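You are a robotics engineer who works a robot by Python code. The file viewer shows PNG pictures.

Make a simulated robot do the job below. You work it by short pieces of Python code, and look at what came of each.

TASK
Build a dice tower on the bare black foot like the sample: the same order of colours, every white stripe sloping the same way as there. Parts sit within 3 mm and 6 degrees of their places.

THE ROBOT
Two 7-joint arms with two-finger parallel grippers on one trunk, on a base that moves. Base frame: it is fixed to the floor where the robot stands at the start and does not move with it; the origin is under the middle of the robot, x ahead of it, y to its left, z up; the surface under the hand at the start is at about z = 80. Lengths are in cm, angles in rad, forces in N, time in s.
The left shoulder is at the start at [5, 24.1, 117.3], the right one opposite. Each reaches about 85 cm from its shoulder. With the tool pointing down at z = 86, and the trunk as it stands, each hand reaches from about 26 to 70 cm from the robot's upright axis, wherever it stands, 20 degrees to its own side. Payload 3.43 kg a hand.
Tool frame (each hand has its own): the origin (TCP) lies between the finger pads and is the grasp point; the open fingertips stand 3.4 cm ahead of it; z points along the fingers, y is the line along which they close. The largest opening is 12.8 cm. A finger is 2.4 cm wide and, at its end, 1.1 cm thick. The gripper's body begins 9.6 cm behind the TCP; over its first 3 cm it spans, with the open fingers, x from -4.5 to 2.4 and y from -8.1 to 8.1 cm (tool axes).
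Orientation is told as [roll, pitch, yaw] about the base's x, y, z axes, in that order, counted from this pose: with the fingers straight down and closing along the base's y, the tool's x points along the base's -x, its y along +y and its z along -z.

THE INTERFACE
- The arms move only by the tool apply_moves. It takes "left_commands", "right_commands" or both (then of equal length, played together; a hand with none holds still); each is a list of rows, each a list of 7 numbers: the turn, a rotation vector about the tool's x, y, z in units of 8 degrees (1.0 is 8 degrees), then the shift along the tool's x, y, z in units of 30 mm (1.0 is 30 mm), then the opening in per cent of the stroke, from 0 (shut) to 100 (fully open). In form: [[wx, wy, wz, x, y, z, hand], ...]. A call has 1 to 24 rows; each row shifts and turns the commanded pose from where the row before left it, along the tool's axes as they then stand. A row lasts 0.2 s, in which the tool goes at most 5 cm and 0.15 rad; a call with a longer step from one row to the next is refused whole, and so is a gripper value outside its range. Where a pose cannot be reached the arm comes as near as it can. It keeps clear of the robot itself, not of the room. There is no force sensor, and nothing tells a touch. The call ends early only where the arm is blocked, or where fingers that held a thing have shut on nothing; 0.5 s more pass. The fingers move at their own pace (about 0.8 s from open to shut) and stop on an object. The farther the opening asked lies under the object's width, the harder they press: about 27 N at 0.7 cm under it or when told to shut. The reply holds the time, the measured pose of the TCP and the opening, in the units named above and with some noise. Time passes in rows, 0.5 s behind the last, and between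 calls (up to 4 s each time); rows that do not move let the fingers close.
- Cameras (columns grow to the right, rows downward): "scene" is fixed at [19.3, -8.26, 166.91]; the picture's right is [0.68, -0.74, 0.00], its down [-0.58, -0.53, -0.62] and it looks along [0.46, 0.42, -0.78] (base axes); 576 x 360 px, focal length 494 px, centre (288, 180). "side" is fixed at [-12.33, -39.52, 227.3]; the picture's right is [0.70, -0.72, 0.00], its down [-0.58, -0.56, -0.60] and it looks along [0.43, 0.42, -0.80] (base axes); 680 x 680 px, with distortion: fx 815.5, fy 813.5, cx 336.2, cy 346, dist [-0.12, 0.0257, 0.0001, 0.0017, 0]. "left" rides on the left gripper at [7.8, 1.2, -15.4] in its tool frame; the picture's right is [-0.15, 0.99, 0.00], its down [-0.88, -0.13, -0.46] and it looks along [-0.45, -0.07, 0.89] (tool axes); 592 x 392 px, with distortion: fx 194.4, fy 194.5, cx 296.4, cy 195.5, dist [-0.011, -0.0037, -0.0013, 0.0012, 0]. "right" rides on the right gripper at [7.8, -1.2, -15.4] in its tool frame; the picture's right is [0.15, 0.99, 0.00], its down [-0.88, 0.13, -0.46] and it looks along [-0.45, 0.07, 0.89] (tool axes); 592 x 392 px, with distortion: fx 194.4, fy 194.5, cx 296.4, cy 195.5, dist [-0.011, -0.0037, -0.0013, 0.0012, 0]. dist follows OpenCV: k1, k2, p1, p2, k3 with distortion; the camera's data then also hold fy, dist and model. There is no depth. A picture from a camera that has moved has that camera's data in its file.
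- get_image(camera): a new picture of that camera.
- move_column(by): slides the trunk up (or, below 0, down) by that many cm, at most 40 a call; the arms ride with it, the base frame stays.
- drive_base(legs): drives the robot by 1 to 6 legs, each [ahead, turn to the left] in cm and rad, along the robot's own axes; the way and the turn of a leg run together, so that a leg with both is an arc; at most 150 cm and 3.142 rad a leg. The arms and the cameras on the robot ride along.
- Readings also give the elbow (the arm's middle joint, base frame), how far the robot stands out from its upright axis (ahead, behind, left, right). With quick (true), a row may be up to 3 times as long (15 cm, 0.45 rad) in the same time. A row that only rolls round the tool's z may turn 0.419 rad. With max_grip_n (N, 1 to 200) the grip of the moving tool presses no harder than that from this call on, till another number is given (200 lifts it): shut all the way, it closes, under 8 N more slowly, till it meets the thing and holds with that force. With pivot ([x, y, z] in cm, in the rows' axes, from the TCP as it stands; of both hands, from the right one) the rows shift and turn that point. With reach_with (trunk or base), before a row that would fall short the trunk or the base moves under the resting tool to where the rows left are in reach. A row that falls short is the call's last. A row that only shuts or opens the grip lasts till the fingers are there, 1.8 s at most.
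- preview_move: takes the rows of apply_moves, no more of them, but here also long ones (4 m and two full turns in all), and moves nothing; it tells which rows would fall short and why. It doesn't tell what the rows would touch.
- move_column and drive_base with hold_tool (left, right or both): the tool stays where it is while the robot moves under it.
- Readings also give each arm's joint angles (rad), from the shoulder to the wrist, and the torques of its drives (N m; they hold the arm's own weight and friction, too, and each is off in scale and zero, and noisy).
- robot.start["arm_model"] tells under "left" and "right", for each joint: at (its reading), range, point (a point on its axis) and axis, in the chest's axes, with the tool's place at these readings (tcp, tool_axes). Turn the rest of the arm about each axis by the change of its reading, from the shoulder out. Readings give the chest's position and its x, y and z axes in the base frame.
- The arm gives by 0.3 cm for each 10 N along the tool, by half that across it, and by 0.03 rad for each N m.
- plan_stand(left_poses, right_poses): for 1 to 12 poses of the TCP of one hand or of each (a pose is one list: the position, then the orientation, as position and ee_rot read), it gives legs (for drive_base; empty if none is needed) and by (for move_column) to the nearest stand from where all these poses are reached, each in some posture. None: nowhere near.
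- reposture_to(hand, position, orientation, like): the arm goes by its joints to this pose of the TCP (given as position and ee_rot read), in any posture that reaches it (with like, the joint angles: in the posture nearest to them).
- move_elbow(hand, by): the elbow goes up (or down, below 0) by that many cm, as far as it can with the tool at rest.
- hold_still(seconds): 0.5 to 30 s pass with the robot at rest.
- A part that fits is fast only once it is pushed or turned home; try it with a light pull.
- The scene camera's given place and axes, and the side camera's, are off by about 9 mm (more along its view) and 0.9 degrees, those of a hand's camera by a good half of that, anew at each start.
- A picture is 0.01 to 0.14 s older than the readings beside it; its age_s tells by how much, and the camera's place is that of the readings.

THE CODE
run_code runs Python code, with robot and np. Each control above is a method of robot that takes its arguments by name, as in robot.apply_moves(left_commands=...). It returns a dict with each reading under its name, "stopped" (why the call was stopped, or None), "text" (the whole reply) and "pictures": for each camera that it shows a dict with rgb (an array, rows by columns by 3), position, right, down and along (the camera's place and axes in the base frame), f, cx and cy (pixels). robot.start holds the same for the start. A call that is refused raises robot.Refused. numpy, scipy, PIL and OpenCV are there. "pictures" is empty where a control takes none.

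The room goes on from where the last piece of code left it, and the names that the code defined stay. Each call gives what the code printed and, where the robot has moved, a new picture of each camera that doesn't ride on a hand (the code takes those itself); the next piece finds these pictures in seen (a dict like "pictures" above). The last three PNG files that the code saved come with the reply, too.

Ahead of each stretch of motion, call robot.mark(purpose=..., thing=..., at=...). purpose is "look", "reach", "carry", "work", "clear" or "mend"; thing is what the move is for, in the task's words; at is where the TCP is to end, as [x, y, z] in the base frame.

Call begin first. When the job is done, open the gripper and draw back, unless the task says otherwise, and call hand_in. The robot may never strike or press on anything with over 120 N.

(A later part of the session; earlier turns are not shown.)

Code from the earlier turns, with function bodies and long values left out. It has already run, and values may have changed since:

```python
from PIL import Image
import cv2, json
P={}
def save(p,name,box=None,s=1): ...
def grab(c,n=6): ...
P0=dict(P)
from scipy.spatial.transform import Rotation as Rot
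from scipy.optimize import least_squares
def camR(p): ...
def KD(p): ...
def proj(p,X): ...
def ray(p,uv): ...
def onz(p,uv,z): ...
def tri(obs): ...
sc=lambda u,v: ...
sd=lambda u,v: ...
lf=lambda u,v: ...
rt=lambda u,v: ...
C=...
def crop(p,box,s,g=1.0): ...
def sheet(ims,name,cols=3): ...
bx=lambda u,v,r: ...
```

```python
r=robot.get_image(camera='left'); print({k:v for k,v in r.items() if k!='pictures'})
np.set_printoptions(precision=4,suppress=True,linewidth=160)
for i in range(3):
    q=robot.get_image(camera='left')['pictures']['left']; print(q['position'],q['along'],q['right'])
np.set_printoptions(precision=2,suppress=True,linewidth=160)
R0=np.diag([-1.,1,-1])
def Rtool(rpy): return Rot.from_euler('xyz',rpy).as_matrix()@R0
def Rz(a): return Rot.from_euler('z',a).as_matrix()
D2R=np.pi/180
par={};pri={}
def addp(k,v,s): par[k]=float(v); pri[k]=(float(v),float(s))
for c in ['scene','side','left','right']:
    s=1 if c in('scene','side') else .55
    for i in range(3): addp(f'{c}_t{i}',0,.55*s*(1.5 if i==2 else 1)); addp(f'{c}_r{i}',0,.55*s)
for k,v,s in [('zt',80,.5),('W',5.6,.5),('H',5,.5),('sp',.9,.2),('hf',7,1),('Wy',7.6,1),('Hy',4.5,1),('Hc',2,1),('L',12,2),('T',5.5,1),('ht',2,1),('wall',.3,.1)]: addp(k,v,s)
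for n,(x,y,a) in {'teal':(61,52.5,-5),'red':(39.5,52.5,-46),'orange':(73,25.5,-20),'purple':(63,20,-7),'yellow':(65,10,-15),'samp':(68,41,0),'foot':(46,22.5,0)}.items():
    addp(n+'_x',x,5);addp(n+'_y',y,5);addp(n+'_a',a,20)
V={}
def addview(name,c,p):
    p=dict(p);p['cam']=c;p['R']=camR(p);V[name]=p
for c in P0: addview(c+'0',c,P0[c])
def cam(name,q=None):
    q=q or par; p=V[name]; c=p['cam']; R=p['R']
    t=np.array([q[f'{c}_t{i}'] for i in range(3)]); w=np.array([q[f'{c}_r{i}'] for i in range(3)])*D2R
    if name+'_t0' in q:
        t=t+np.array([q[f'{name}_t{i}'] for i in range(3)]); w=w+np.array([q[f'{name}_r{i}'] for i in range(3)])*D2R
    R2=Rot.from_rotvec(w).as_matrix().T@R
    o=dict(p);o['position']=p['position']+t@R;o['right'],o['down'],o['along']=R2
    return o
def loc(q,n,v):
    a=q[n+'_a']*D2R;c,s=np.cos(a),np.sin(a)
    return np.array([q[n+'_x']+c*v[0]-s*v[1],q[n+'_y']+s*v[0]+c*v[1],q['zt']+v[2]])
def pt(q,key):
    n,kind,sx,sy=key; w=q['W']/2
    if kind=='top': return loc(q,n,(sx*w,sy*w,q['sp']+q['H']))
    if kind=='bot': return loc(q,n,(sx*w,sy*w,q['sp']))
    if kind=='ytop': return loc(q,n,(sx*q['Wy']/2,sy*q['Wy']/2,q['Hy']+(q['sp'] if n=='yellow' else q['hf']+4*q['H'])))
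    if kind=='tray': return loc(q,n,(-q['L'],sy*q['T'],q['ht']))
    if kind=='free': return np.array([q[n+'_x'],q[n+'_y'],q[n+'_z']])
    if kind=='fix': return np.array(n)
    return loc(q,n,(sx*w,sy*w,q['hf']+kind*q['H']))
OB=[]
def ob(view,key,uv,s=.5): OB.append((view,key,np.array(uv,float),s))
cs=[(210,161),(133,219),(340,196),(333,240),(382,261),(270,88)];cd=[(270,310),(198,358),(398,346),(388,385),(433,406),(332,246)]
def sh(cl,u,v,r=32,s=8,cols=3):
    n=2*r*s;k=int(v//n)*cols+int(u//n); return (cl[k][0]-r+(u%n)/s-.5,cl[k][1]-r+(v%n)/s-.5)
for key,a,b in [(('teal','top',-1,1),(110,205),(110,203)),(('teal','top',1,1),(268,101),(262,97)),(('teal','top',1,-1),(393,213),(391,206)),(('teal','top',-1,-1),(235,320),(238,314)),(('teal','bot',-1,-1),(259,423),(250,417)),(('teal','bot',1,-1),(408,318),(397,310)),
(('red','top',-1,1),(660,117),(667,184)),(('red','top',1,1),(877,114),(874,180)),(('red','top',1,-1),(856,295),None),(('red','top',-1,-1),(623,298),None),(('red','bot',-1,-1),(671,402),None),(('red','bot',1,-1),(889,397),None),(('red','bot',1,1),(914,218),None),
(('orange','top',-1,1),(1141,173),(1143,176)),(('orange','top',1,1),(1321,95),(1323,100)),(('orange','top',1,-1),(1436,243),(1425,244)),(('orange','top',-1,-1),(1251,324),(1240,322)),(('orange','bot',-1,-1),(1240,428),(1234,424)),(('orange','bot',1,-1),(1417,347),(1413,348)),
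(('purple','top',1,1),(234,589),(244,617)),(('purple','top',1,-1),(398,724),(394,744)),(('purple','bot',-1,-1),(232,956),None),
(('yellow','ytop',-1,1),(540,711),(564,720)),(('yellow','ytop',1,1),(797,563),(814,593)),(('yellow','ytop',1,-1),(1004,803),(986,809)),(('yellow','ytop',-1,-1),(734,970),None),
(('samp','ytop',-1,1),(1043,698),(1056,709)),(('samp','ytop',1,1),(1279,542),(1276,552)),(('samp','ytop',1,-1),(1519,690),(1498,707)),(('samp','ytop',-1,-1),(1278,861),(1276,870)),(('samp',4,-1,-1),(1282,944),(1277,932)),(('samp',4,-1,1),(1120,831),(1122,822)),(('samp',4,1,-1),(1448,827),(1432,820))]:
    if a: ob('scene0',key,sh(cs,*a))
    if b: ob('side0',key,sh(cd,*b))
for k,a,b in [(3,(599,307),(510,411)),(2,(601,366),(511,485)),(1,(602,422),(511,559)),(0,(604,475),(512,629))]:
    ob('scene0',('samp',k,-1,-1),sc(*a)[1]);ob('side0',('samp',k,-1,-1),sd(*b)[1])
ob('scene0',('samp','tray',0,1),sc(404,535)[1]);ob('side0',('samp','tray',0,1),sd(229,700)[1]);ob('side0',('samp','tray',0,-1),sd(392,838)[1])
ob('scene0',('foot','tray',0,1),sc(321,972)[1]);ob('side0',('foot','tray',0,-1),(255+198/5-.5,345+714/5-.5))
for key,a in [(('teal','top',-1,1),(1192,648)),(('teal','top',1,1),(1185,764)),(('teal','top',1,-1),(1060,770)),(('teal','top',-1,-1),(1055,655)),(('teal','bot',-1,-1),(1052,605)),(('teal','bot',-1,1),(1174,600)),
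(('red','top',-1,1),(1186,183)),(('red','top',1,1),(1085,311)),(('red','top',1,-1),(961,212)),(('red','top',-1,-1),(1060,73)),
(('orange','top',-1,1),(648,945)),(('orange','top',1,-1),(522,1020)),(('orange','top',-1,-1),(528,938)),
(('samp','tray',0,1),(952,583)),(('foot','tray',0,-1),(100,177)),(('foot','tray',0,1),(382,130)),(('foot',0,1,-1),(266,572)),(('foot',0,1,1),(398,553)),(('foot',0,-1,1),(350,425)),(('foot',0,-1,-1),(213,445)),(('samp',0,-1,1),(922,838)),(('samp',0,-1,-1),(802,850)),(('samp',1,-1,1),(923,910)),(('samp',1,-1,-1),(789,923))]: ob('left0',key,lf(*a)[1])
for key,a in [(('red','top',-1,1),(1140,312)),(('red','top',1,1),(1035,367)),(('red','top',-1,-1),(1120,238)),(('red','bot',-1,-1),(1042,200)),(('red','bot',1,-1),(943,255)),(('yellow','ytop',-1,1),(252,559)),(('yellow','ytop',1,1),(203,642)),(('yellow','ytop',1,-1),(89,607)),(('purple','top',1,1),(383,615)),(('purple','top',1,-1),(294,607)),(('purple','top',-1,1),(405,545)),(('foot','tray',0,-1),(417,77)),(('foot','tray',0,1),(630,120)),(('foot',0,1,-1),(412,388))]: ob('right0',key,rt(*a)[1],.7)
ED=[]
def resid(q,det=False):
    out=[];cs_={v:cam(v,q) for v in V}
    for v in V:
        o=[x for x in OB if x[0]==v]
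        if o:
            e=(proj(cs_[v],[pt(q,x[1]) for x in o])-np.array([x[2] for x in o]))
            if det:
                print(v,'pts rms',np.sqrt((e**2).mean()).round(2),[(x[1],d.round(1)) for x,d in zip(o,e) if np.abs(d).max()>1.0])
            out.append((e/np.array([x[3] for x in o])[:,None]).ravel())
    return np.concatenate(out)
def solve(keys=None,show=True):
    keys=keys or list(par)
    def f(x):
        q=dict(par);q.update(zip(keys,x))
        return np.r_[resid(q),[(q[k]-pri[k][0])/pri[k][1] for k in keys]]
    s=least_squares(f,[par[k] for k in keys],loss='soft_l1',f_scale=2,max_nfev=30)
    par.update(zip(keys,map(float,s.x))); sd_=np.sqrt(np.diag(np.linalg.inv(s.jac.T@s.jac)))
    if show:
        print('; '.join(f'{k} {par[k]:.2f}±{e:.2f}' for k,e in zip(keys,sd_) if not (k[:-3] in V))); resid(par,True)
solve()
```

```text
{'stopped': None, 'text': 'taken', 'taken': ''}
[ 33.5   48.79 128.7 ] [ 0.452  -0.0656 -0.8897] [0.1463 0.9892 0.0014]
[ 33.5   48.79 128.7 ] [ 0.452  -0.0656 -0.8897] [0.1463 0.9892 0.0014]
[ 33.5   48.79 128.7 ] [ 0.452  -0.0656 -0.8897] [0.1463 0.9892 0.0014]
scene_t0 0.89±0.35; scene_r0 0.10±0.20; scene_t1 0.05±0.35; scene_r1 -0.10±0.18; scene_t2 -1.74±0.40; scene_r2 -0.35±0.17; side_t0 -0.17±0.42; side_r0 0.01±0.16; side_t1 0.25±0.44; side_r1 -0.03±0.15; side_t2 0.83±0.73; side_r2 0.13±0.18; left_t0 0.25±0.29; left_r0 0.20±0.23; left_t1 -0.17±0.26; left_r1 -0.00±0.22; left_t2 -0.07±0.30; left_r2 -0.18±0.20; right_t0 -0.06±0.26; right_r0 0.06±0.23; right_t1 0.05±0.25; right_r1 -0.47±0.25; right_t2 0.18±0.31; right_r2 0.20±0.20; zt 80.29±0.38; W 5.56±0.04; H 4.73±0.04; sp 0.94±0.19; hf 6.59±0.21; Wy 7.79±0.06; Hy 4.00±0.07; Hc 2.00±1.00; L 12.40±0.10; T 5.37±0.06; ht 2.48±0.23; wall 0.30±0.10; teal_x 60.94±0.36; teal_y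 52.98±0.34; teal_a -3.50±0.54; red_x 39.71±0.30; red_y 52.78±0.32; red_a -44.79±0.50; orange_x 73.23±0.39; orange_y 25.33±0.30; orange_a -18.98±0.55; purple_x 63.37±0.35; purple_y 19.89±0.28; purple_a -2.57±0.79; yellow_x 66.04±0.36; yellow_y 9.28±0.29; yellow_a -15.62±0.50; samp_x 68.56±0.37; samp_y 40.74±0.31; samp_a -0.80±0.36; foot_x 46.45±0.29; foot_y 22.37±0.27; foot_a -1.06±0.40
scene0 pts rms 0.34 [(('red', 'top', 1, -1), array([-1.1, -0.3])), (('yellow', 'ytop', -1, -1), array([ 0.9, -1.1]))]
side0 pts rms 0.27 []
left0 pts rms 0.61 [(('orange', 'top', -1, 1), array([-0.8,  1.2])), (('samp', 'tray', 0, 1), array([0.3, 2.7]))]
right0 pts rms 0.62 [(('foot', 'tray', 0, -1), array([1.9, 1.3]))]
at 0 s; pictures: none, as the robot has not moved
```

```python
L=cam('left0');Rr=cam('right0');S=cam('scene0');Sd=cam('side0')
print('tape/dark',onz(L,[lf(u,v)[1] for u,v in [(1243,100),(1265,100),(1282,100),(1248,900),(1264,900),(1278,900)]],80.2))
print('floor line L',onz(L,[(309,10),(311.5,55),(313,10),(316,55)],0),onz(L,[(313,10),(316,55)],8))
print('floor line R',onz(Rr,[(432,2),(394,122)],0),onz(Rr,[(444,2),(401,122)],8))
print('scene edge',onz(S,[sc(0,632)[1],sc(520,268)[1],sc(0,622)[1],sc(520,262)[1],sc(680,275)[1],sc(1190,625)[1],sc(1190,660)[1]],80.2))
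for z in (90,100,110): print('corner',onz(S,[sc(595,30)[1]],z))
print('rail',onz(Sd,[(120+445/5,150+615/5),(120+540/5,150+548/5),(120+213/5,150+430/5)],113.35+9.6))
print('rail L',onz(L,[(270/2,565/2),(897/2,487/2)],113.35+9.6))
sheet([crop(P0['left'],(290,0,400,130),6,.8),crop(P0['side'],(90,300,200,430),6,.8)],'a.png',2)
```

```text
tape/dark [[37.97 60.03 80.2 ]
 [38.09 60.86 80.2 ]
 [38.18 61.51 80.2 ]
 [77.65 59.23 80.2 ]
 [77.77 60.07 80.2 ]
 [77.88 60.82 80.2 ]]
floor line L [[-4.53 60.85  0.  ]
 [14.43 60.04  0.  ]
 [-4.24 62.85  0.  ]
 [14.78 62.47  0.  ]] [[-1.9  61.99  8.  ]
 [15.94 61.64  8.  ]]
floor line R [[-29.16  62.24   0.  ]
 [ 28.68  63.49   0.  ]] [[-26.89  64.18   8.  ]
 [ 27.73  63.78   8.  ]]
scene edge [[35.38 60.29 80.2 ]
 [79.33 59.92 80.2 ]
 [35.81 60.93 80.2 ]
 [79.77 60.37 80.2 ]
 [86.74 50.92 80.2 ]
 [85.52  7.29 80.2 ]
 [83.31  5.9  80.2 ]]
corner [[93.92 66.15 90.  ]]
corner [[ 84.36  56.46 100.  ]]
corner [[ 74.79  46.77 110.  ]]
rail [[ 39.11  40.96 122.95]
 [ 43.42  40.94 122.95]
 [ 39.12  53.74 122.95]]
rail L [[ 39.48  41.01 122.95]
 [ 39.13  54.09 122.95]]
at 0 s; pictures: a.png
```

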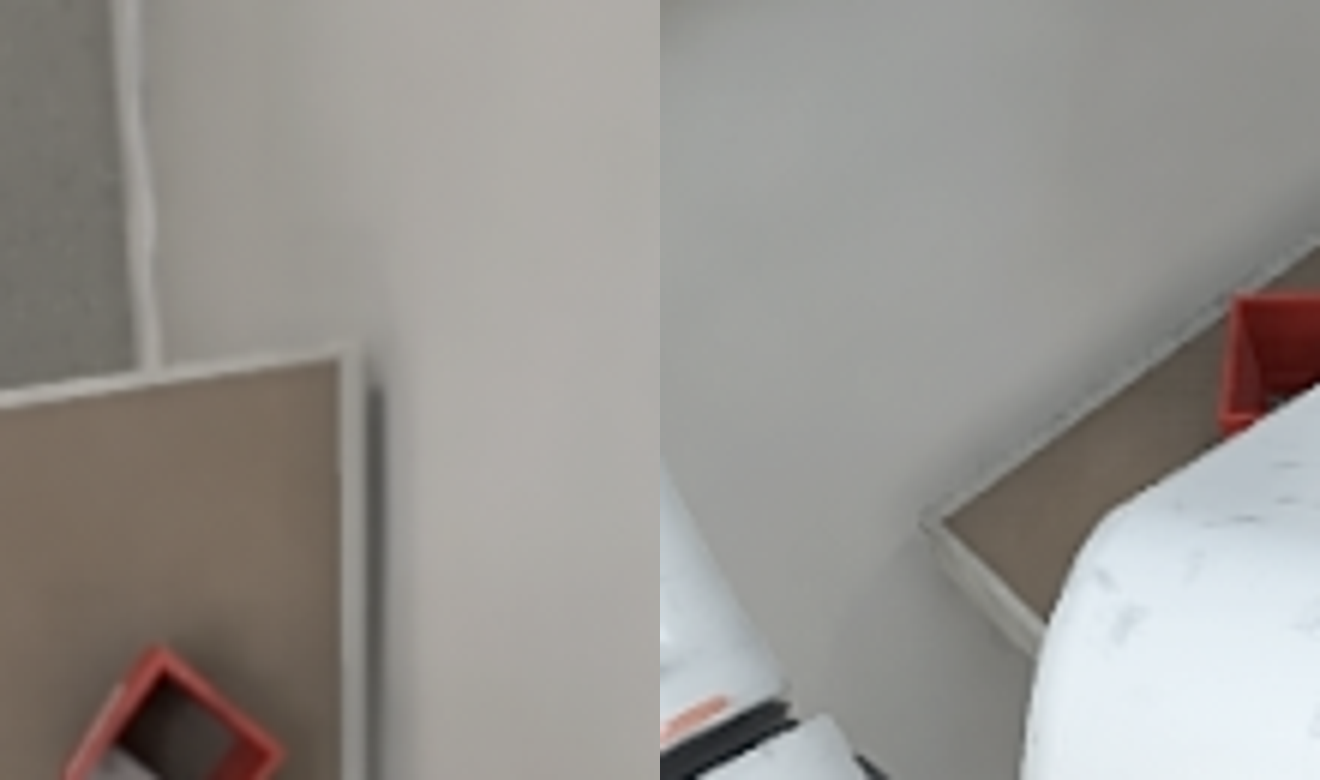

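```python
from scipy.spatial.transform import Slerp
from scipy.interpolate import PchipInterpolator, CubicSpline
def RT(yaw,lean=0): # lean>0: wrist leans toward the camera side
    return Rz(yaw*D2R)@Rot.from_euler('y',-lean*D2R).as_matrix()@R0
def rpy(R): return Rot.from_matrix(R@R0.T).as_euler('xyz')
AM=robot.start['arm_model']
def fk(h,qj,chest=(0,0,117.25)):
    m=AM[h];pts=np.array(m['point']+[m['tcp']],float);ax=np.array(m['axis'],float);T=np.array(m['tool_axes'],float).T
    for i in range(7):
        R=Rot.from_rotvec(ax[i]/np.linalg.norm(ax[i])*(qj[i]-m['at'][i])).as_matrix()
        pts[i+1:]=(pts[i+1:]-pts[i])@R.T+pts[i];ax[i+1:]=ax[i+1:]@R.T;T=R@T
    return pts+np.array(chest),T
CMD={'left':[np.array([41.35,47.75,113.32]),RT(0),100.],'right':[np.array([30.38,2.39,114.72]),RT(0),100.]}
def torows(start,poses):
    p,R=start[0],start[1];rows=[]
    for p2,R2,g in poses:
        w=Rot.from_matrix(R.T@R2).as_rotvec()/(8*D2R);t=R.T@(np.array(p2)-p)/3
        rows.append([*map(float,w),*map(float,t),float(g)]);p,R=np.array(p2,float),R2
    return rows
def grasp_pose(n,yaw,lean,zc=84.0,d=1.7):
    R=RT(yaw,lean);return np.array([par[n+'_x'],par[n+'_y'],zc])-R[:,2]*d,R
def pv(poses,h='left'):
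    try:
        r=robot.preview_move(**{h+'_commands':torows(CMD[h],[(p,R,70) for p,R in poses])});return r['text']
    except robot.Refused as e: return 'REF '+str(e)
for n,yaw,leans in [('teal',-3.5,(0,10,15,20)),('orange',-19,(20,25,30)),('purple',-2.6,(0,10)),('yellow',-15.6,(0,10,15,20))]:
    for l in leans:
        p,R=grasp_pose(n,yaw,l);print(n,l,np.linalg.norm(p-R[:,2]*23.6-[5,24.1,117.25]).round(1),pv([(p+[0,0,7],R),(p,R)]))
```

```text
teal 0 63.5 left hand would fall short: row 1, 2 (row 1: joint 1, 2 at its end (1 is at the shoulder); short by 5.5 cm and 0.017 rad; no clear posture reaches the last pose from here; it does with the base 10.0 cm ahead and 0.0 to the left; it does with the tool turned by [0.349, -0.384, 0.0] rad about the base axes; with reach_with the robot looks for a place from which the rows are in reach)
teal 10 59.8 left hand would fall short: row 1, 2 (row 1: joint 1, 2, 5 at its end (1 is at the shoulder); short by 1.4 cm and 0.0 rad; another posture of the arm reaches the last pose; with reach_with the robot looks for a place from which the rows are in reach)
teal 15 58.1 left hand would fall short: row 2 (row 2: joint 1, 5 at its end (1 is at the shoulder); short by 5.4 cm and 0.0 rad; another posture of the arm reaches the last pose; with reach_with the robot looks for a place from which the rows are in reach)
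teal 20 56.5 left hand would fall short: row 2 (row 2: joint 1, 5 at its end (1 is at the shoulder); short by 2.4 cm and 0.0 rad; another posture of the arm reaches the last pose; with reach_with the robot looks for a place from which the rows are in reach)
orange 20 60.9 left hand would fall short: row 1, 2 (row 1: joint 1, 2 at its end (1 is at the shoulder); short by 11.3 cm and 0.122 rad; another posture of the arm reaches the last pose; with reach_with the robot looks for a place from which the rows are in reach)
orange 25 59.2 left hand would fall short: row 1, 2 (row 1: joint 1, 2 at its end (1 is at the shoulder); short by 9.3 cm and 0.105 rad; another posture of the arm reaches the last pose; with reach_with the robot looks for a place from which the rows are in reach)
orange 30 57.7 left hand would fall short: row 1, 2 (row 1: joint 1, 2 at its end (1 is at the shoulder); short by 7.3 cm and 0.105 rad; another posture of the arm reaches the last pose; with reach_with the robot looks for a place from which the rows are in reach)
purple 0 59.1 left hand would fall short: row 1, 2 (row 1: joint 1, 2 at its end (1 is at the shoulder); short by 11.5 cm and 0.017 rad; another posture of the arm reaches the last pose; with reach_with the robot looks for a place from which the rows are in reach)
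purple 10 54.8 left hand would fall short: row 1, 2 (row 1: joint 1, 2 at its end (1 is at the shoulder); short by 7.8 cm and 0.035 rad; another posture of the arm reaches the last pose; with reach_with the robot looks for a place from which the rows are in reach)
yellow 0 63.3 left hand would fall short: row 1, 2 (row 1: joint 1, 2 at its end (1 is at the shoulder); short by 20.2 cm and 0.122 rad; no clear posture reaches the last pose from here; it does with the base 10.0 cm ahead and 0.0 to the left; it does with the tool turned by [0.262, -0.454, 0.0] rad about the base axes; with reach_with the robot looks for a place from which the rows are in reach)
yellow 10 59.0 left hand would fall short: row 1, 2 (row 1: joint 1, 2 at its end (1 is at the shoulder); short by 17.0 cm and 0.122 rad; another posture of the arm reaches the last pose; with reach_with the robot looks for a place from which the rows are in reach)
yellow 15 57.0 left hand would fall short: row 1, 2 (row 1: joint 1, 2 at its end (1 is at the shoulder); short by 15.4 cm and 0.105 rad; another posture of the arm reaches the last pose; with reach_with the robot looks for a place from which the rows are in reach)
yellow 20 55.0 left hand would fall short: row 1, 2 (row 1: joint 1, 2 at its end (1 is at the shoulder); short by 13.6 cm and 0.122 rad; another posture of the arm reaches the last pose; with reach_with the robot looks for a place from which the rows are in reach)
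at 0 s; pictures: scene, side
```

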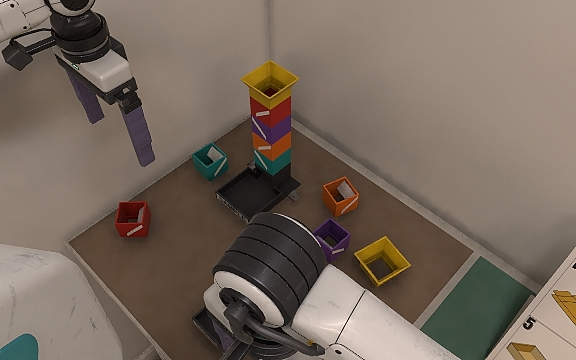

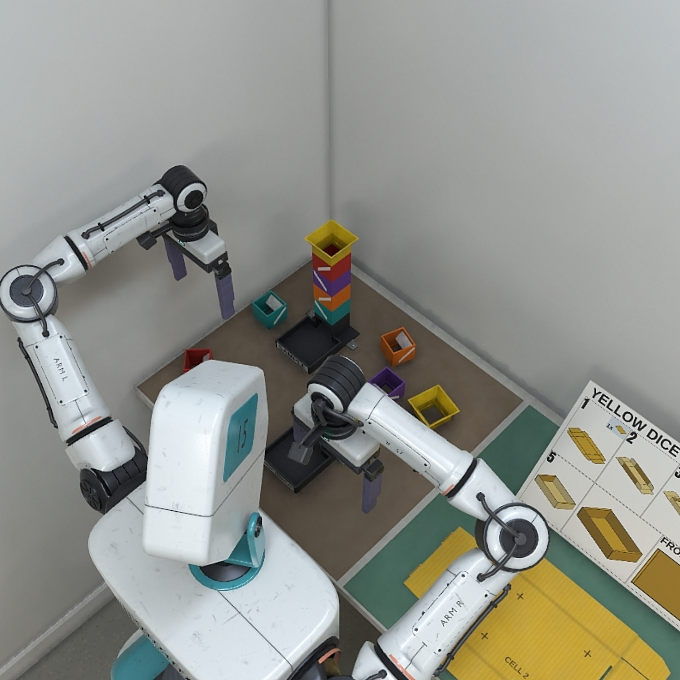

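```python
sheet([crop(P0['left'],(0,0,330,130),4,.7),crop(P0['right'],(130,0,460,130),4,.7)],'a.png',1)
save(P0['side'],'b.png',(0,340,420,680),3)
for z in (0,10,20): print('wheel',z,onz(L,[(228,50),(222,25),(210,5)],z).round(0).tolist())
print('knee',tri([(L,np.array([180,63])),(Rr,np.array([332,82]))]),tri([(L,np.array([118,76])),(Rr,np.array([263,71]))]))
m=AM['left'];lo,hi=np.array(m['range']).T
def ik(p,R,q0,w=.02,h='left',chest=(0,0,117.25)):
    def f(q):
        pts,T=fk(h,q,chest);return np.r_[pts[-1]-p,30*Rot.from_matrix(T@R.T).as_rotvec(),w*(q-q0)]
    s=least_squares(f,np.clip(q0,lo+.01,hi-.01),bounds=(lo,hi));return s.x,np.linalg.norm(s.fun[:6])
phi=-.6
def tob(p,R,phi): return Rz(-phi)@np.array(p,float),Rz(-phi)@R
q0=np.array(m['at'])
rng=np.random.default_rng(0)
p,R=tob([58,51,102],RT(-3.5),phi)
sol=[]
for i in range(40):
    q,e=ik(p,R,rng.uniform(lo,hi))
    if e<.05: sol.append(q)
sol.sort(key=lambda q:np.linalg.norm(q-q0))
for q in sol: print(q,(Rz(phi)@fk('left',q)[0][3]).round(0))
```

```text
wheel 0 [[6.0, 16.0, 0.0], [-5.0, 16.0, 0.0], [-14.0, 12.0, 0.0]]
wheel 10 [[8.0, 18.0, 10.0], [-2.0, 18.0, 10.0], [-10.0, 15.0, 10.0]]
wheel 20 [[10.0, 21.0, 20.0], [1.0, 21.0, 20.0], [-7.0, 18.0, 20.0]]
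knee (array([17.27, 12.41, 52.18]), [array([-0.4, -1.8]), array([-0.6,  1.6])]) (array([ 17.08, -11.86,  50.28]), [array([-0.4, -1.4]), array([-0.3,  1.4])])
[ 0.7   2.   -0.97  1.15  1.96 -1.51 -0.22] [ 29.  45. 127.]
[-0.93  1.31  1.51  1.16  1.17 -2.01 -0.22] [ 31.  45. 114.]
[-0.93  1.31  1.51  1.16  1.17 -2.01 -0.22] [ 31.  45. 114.]
[-0.93  1.31  1.51  1.16  1.17 -2.01 -0.22] [ 31.  45. 114.]
[-0.99  1.32  1.55  1.16  1.2  -1.99 -0.21] [ 31.  45. 114.]
[ 0.99  1.93 -1.03  1.15  1.75 -1.64 -0.18] [ 29.  46. 123.]
[ 1.27  1.88 -1.13  1.15  1.59 -1.74 -0.17] [ 29.  46. 120.]
[ 1.31  1.87 -1.15  1.15  1.57 -1.76 -0.17] [ 29.  46. 120.]
[ 1.56  1.85 -1.27  1.15  1.45 -1.84 -0.17] [ 29.  46. 118.]
[ 1.75  1.83 -1.37  1.15  1.37 -1.89 -0.18] [ 30.  46. 117.]
[-0.25  2.32 -1.16  1.15 -0.06  1.14  2.42] [ 36.  34. 136.]
[ 1.56  0.75  1.27  1.15 -1.44 -1.85 -1.35] [ 48.  24. 118.]
[1.6  0.75 1.29 1.16 1.66 1.82 1.79] [ 48.  24. 118.]
[1.62 0.74 1.3  1.16 1.63 1.8  1.79] [ 48.  23. 119.]
[1.9  0.7  1.45 1.16 1.31 1.58 1.81] [ 47.  23. 125.]
[ 1.91  0.7   1.46  1.15 -1.85 -1.57 -1.33] [ 47.  23. 125.]
[ 0.37  2.11 -0.97  1.15 -0.87  1.34  2.83] [ 30.  42. 131.]
[2.63 0.75 1.86 1.16 0.33 1.17 2.2 ] [ 39.  30. 136.]
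[-0.48  2.38 -1.26  1.15 -2.86 -1.16 -0.92] [ 39.  30. 136.]
[-0.48  2.38 -1.26  1.15 -2.86 -1.16 -0.92] [ 39.  30. 136.]
[-0.48  2.38 -1.26  1.15 -2.86 -1.16 -0.92] [ 39.  30. 136.]
[2.78 0.79 1.94 1.16 0.1  1.14 2.33] [ 37.  32. 136.]
[2.84 0.8  1.97 1.16 0.01 1.14 2.38] [ 37.  33. 136.]
[ 2.97  0.84  2.02  1.16 -0.18  1.15  2.48] [ 35.  35. 136.]
[ 2.47  0.72  1.78  1.15 -2.57 -1.22 -1.07] [ 42.  27. 134.]
[-0.93  1.31  1.51  1.15 -1.97  2.01  2.92] [ 31.  45. 114.]
[-0.93  1.31  1.51  1.15 -1.97  2.01  2.92] [ 31.  45. 114.]
[-0.93  1.31  1.51  1.15 -1.97  2.01  2.92] [ 31.  45. 114.]
[ 1.55  1.85 -1.26  1.15 -1.68  1.83  2.97] [ 29.  46. 118.]
at 0 s; pictures: a.png, b.png
```

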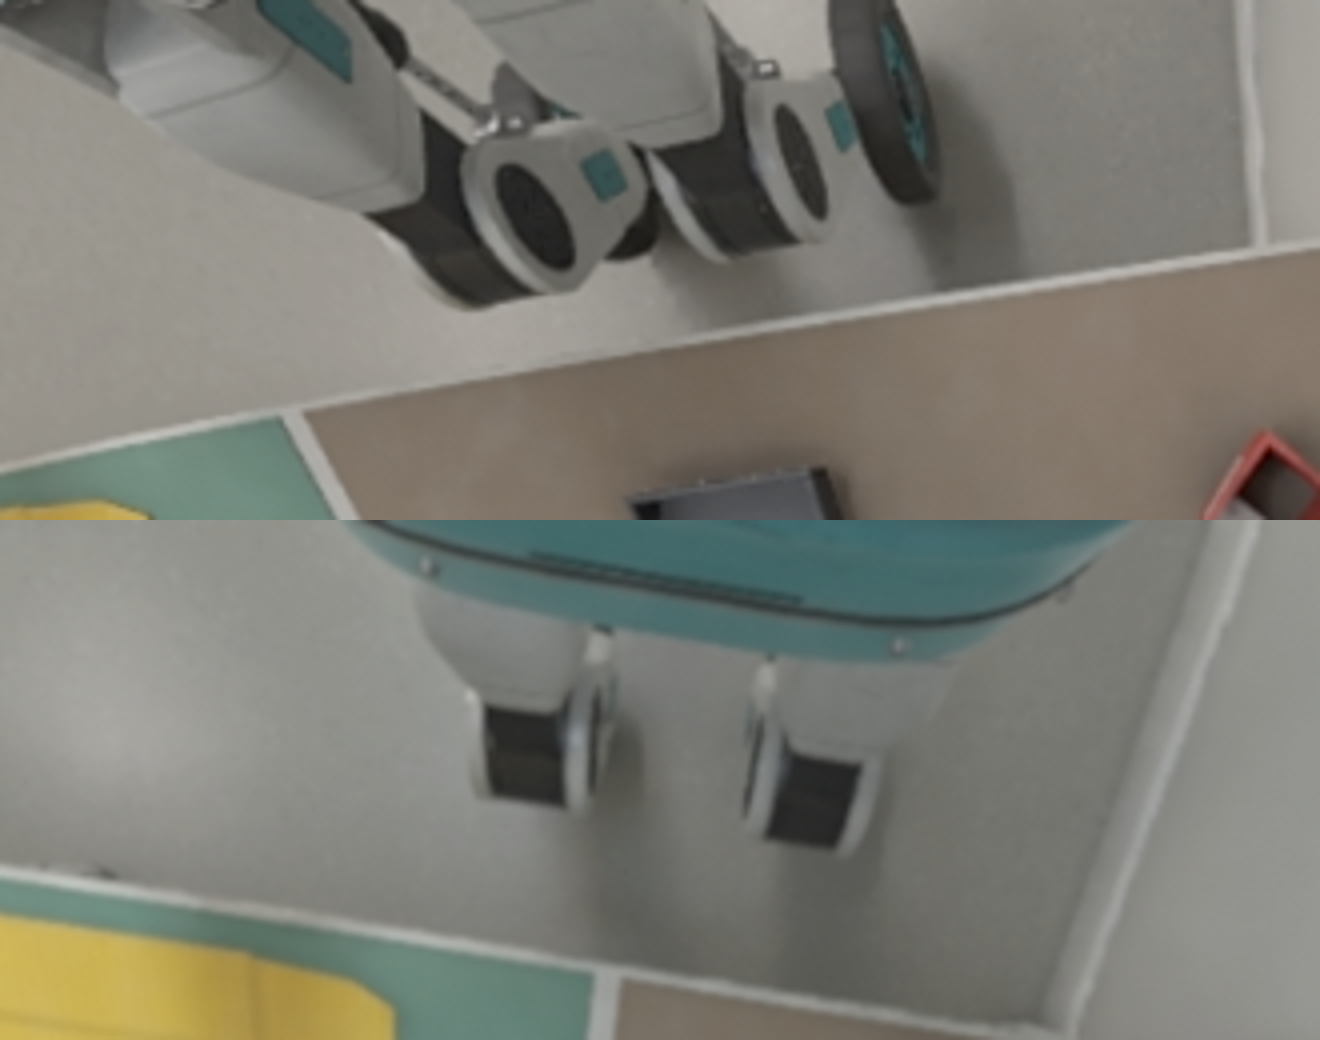

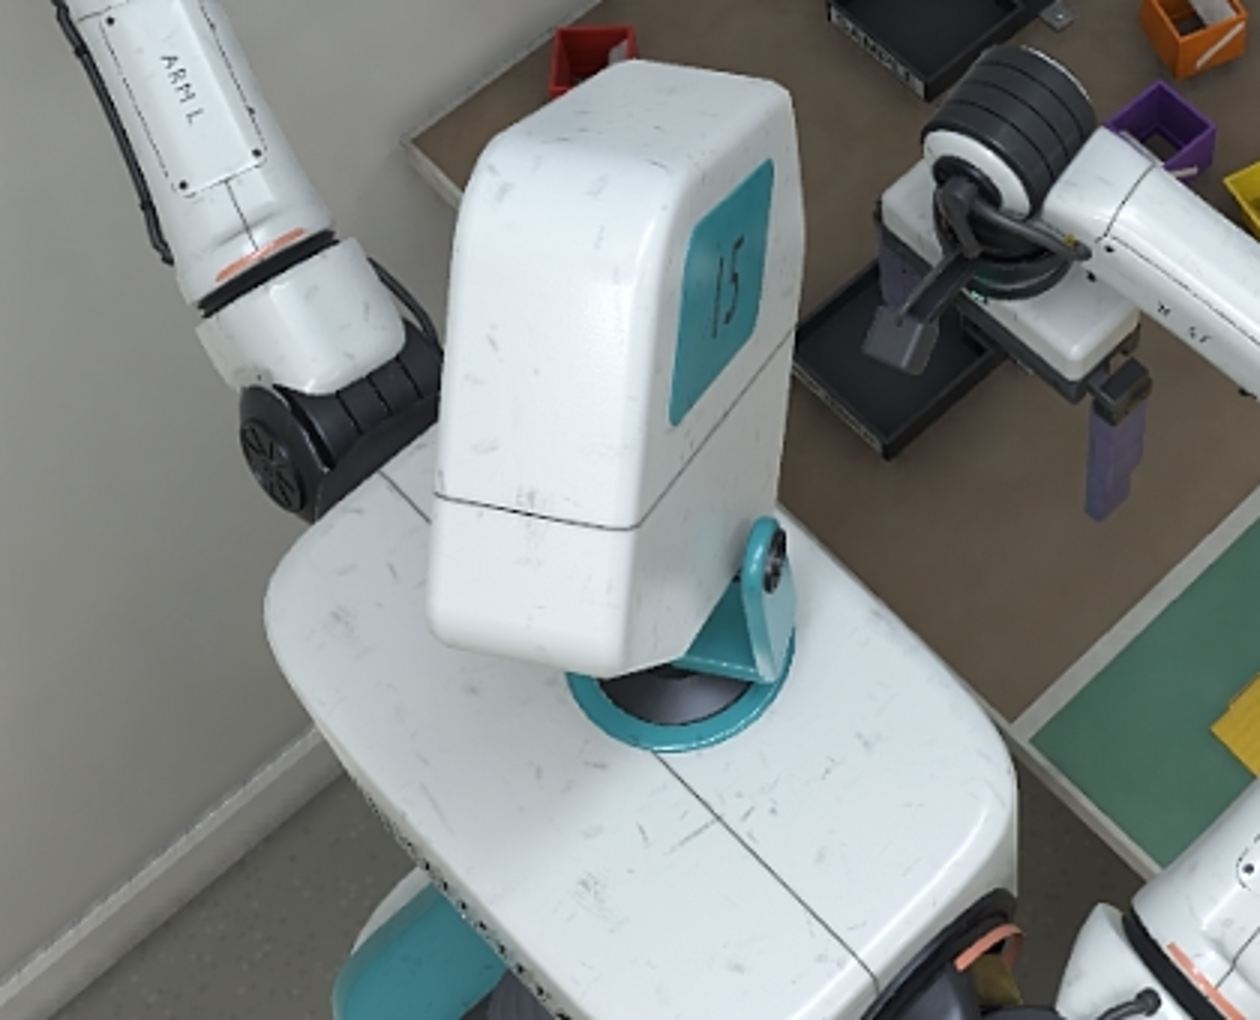

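```python
r=robot.preview_move(left_commands=[[0,0,0,0,0,1,100]]);print({k:v for k,v in r.items() if k!='pictures'})
def G(n,z,yaw,lean=0): return grasp_pose(n,yaw,lean,z-1.7)
def seq(phi,hold=True,ahead=0,dz=0):
    s=[];names=[]
    if hold:
        for f in (.5,1): s.append(tob(CMD['left'][0],RT(0),phi*f));names.append('hold')
    for nm,g in [('teal+',G('teal',94,-3.5)),('teal',G('teal',85.7,-3.5)),('teal+',G('teal',92,-3.5)),('foot+',G('foot',95,89)),('foot+',G('foot',98,89)),('or+',G('orange',93,-19)),('or',G('orange',85.7,-19)),('or+',G('orange',96,-19)),('foot+',G('foot',102,-91)),('pu+',G('purple',96,-3)),('pu',G('purple',85.7,-3)),('pu+',G('purple',100,-3)),('foot+',G('foot',106,-91)),('red+',G('red',96,45)),('red',G('red',85.7,45))]:
        p,R=tob(*g,phi);s.append((p-[ahead,0,dz],R));names.append(nm)
    return s,names
for phi in (-.5,-.6,-.7,-.8):
  for hold in (True,False):
    s,nm=seq(phi,hold);print(phi,hold,pv(s)[:260])
print(list(enumerate(seq(-.6)[1],1)))
```

```text
{'stopped': None, 'text': 'every row is in reach', 'every row is in reach': ''}
-0.5 True every row is in reach
-0.5 False left hand would fall short: row 7 (row 7: joint 1, 5 at its end (1 is at the shoulder); short by 3.6 cm and 0.0 rad; another posture of the arm reaches the last pose; with reach_with the robot looks for a place from which the rows are in reach)
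-0.6 True every row is in reach
-0.6 False every row is in reach
-0.7 True left hand would fall short: row 16, 17 (row 16: joint 2, 6 at its end (1 is at the shoulder); short by 2.7 cm and 0.192 rad; another posture of the arm reaches the last pose; with reach_with the robot looks for a place from which the rows are in reach)
-0.7 False left hand would fall short: row 14, 15 (row 14: joint 2, 6 at its end (1 is at the shoulder); short by 0.7 cm and 0.052 rad; another posture of the arm reaches the last pose; with reach_with the robot looks for a place from which the rows are in reach)
-0.8 True left hand would fall short: row 2, 16, 17 (row 2: joint 2, 6 at its end (1 is at the shoulder); short by 4.4 cm and 0.07 rad; another posture of the arm reaches the last pose; with reach_with the robot looks for a place from which the rows are in reach)
-0.8 False left hand would fall short: row 14, 15 (row 14: joint 2, 6 at its end (1 is at the shoulder); short by 17.5 cm and 1.274 rad; another posture of the arm reaches the last pose; with reach_with the robot looks for a place from which the rows are in reach)
[(1, 'hold'), (2, 'hold'), (3, 'teal+'), (4, 'teal'), (5, 'teal+'), (6, 'foot+'), (7, 'foot+'), (8, 'or+'), (9, 'or'), (10, 'or+'), (11, 'foot+'), (12, 'pu+'), (13, 'pu'), (14, 'pu+'), (15, 'foot+'), (16, 'red+'), (17, 'red')]
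at 0 s; pictures: scene, side
```

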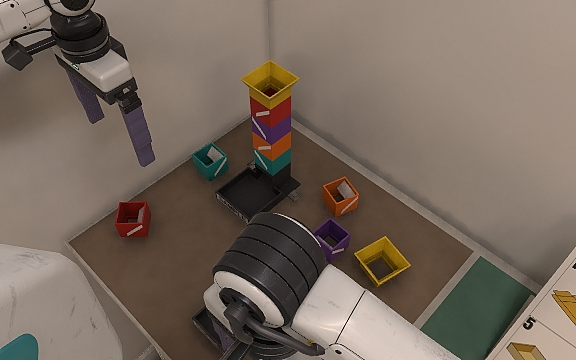

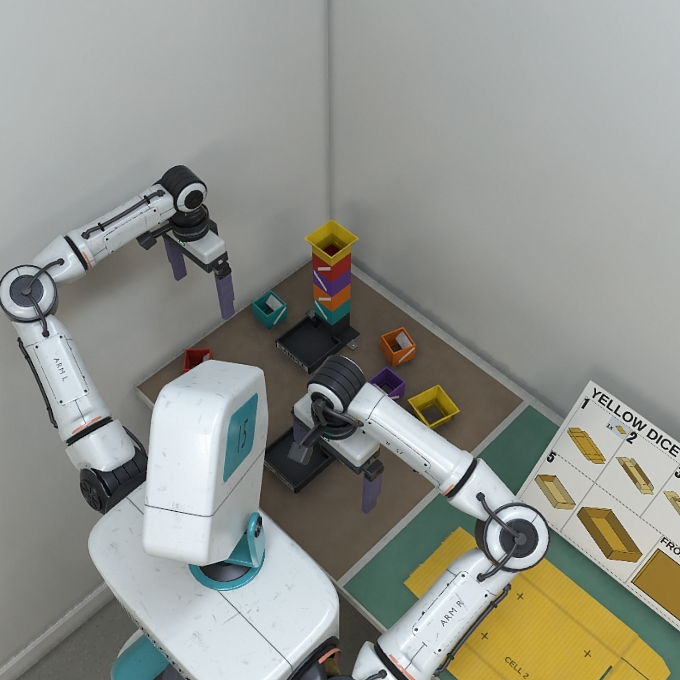

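```python
t=pv(seq(-.55)[0]);print(t)
if t.startswith('every'):
    robot.mark(purpose='reach',thing='teal part (turn the base to bring the parts into reach)',at=[41.4,47.8,113.3])
    r=robot.drive_base(legs=[[0,-.55]],hold_tool='left');print(r['text']);LAST=r
```

```text
every row is in reach
time: 6.4
left_position: [40.86, 48.17, 113.38]
left_ee_rot: [0.002, 0.002, 0.01]
left_gripper_width: 12.78
left_joint angles: [1.155, 2.354, -0.89, 1.698, 1.92, -1.892, 0.051]
left_joint torques: [-1.87, 4.61, 5.67, -1.14, 0.01, -0.07, -0.01]
left_elbow: [12.65, 47.37, 127.02]
right_position: [27.21, -13.5, 114.69]
right_ee_rot: [0.002, 0.003, -0.539]
right_gripper_width: 12.8
right_joint angles: [1.911, 0.115, -1.21, 1.745, -1.145, 1.88, -1.381]
right_joint torques: [11.47, 1.61, 6.37, -1.94, 0.04, 0.03, 0.06]
right_elbow: [16.16, -39.7, 128.23]
trunk travel left (down, up): [-34.4, 5.7]
robot x, y, heading: [0.58, 0.12, -0.543]
stands out: [40.3, 28.0, 70.0, 31.6]
chest position: [-0.03, 0.01, 117.29]
chest axes: [[0.8575, -0.5144, 0.0], [0.5144, 0.8575, 0.0], [0.0, 0.0001, 1.0]]
at 6 s; pictures: scene, side
```

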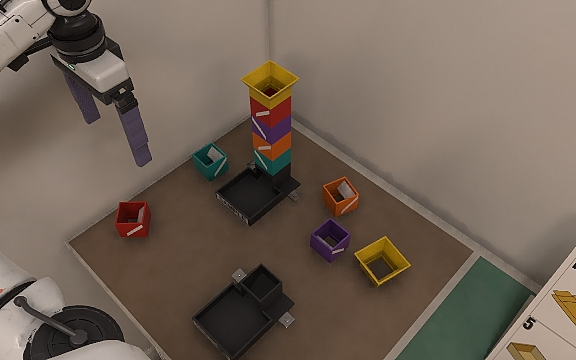

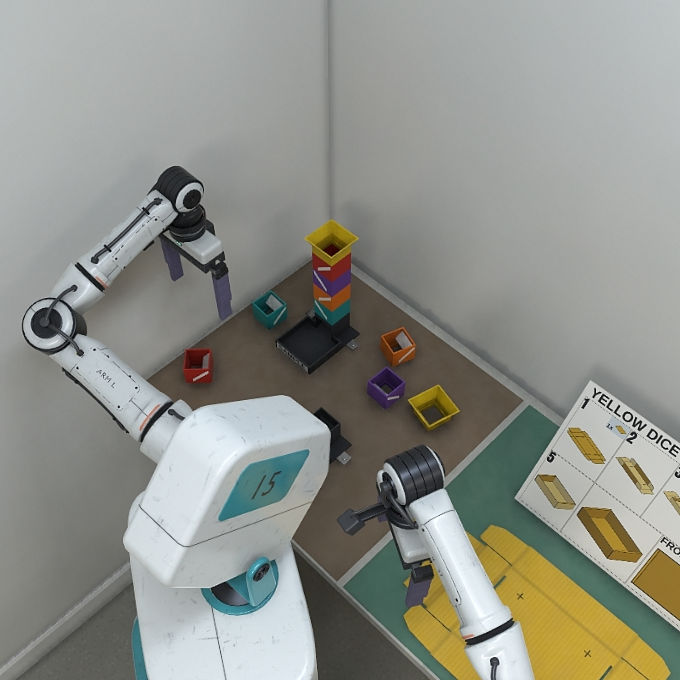

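```python
RD={}
def snap(tag,cams=('scene','side','left','right'),n=5):
    for c in cams:
        addview(c+tag,c,grab(c,n))
        if c in('left','right'):
            for i in range(3): addp(f'{c}{tag}_t{i}',0,.04); addp(f'{c}{tag}_r{i}',0,.07)
    RD[tag]={k:v for k,v in LAST.items() if k!='pictures'}
for c in('left','right'):
    for i in range(3): addp(f'{c}0_t{i}',0,.04); addp(f'{c}0_r{i}',0,.07)
RD['0']={k:v for k,v in robot.start.items() if k!='pictures'}
snap('1')
np.set_printoptions(precision=4)
for t in '01':
    R=Rtool(RD[t]['left_ee_rot']);p=V['left'+t];print(R.T@(p['position']-RD[t]['left_position']),(p['R']@R).ravel())
np.set_printoptions(precision=2)
sheet([crop(V['scene1'],(180,250,310,360),10,.5)],'a.png',1)
sheet([crop(V['left1'],(145,105,255,205),10,.5)],'b.png',1)
save(V['right1'],'c.png',None,2)
```

```text
[  7.821    1.0576 -15.409 ] [-0.1453  0.9894 -0.0004 -0.8801 -0.1295 -0.4568 -0.452  -0.066   0.8896]
[  7.8212   1.0085 -15.2624] [-0.1445  0.9895  0.0007 -0.8806 -0.1283 -0.4561 -0.4512 -0.0665  0.8899]
at 6 s; pictures: a.png, b.png, c.png
```

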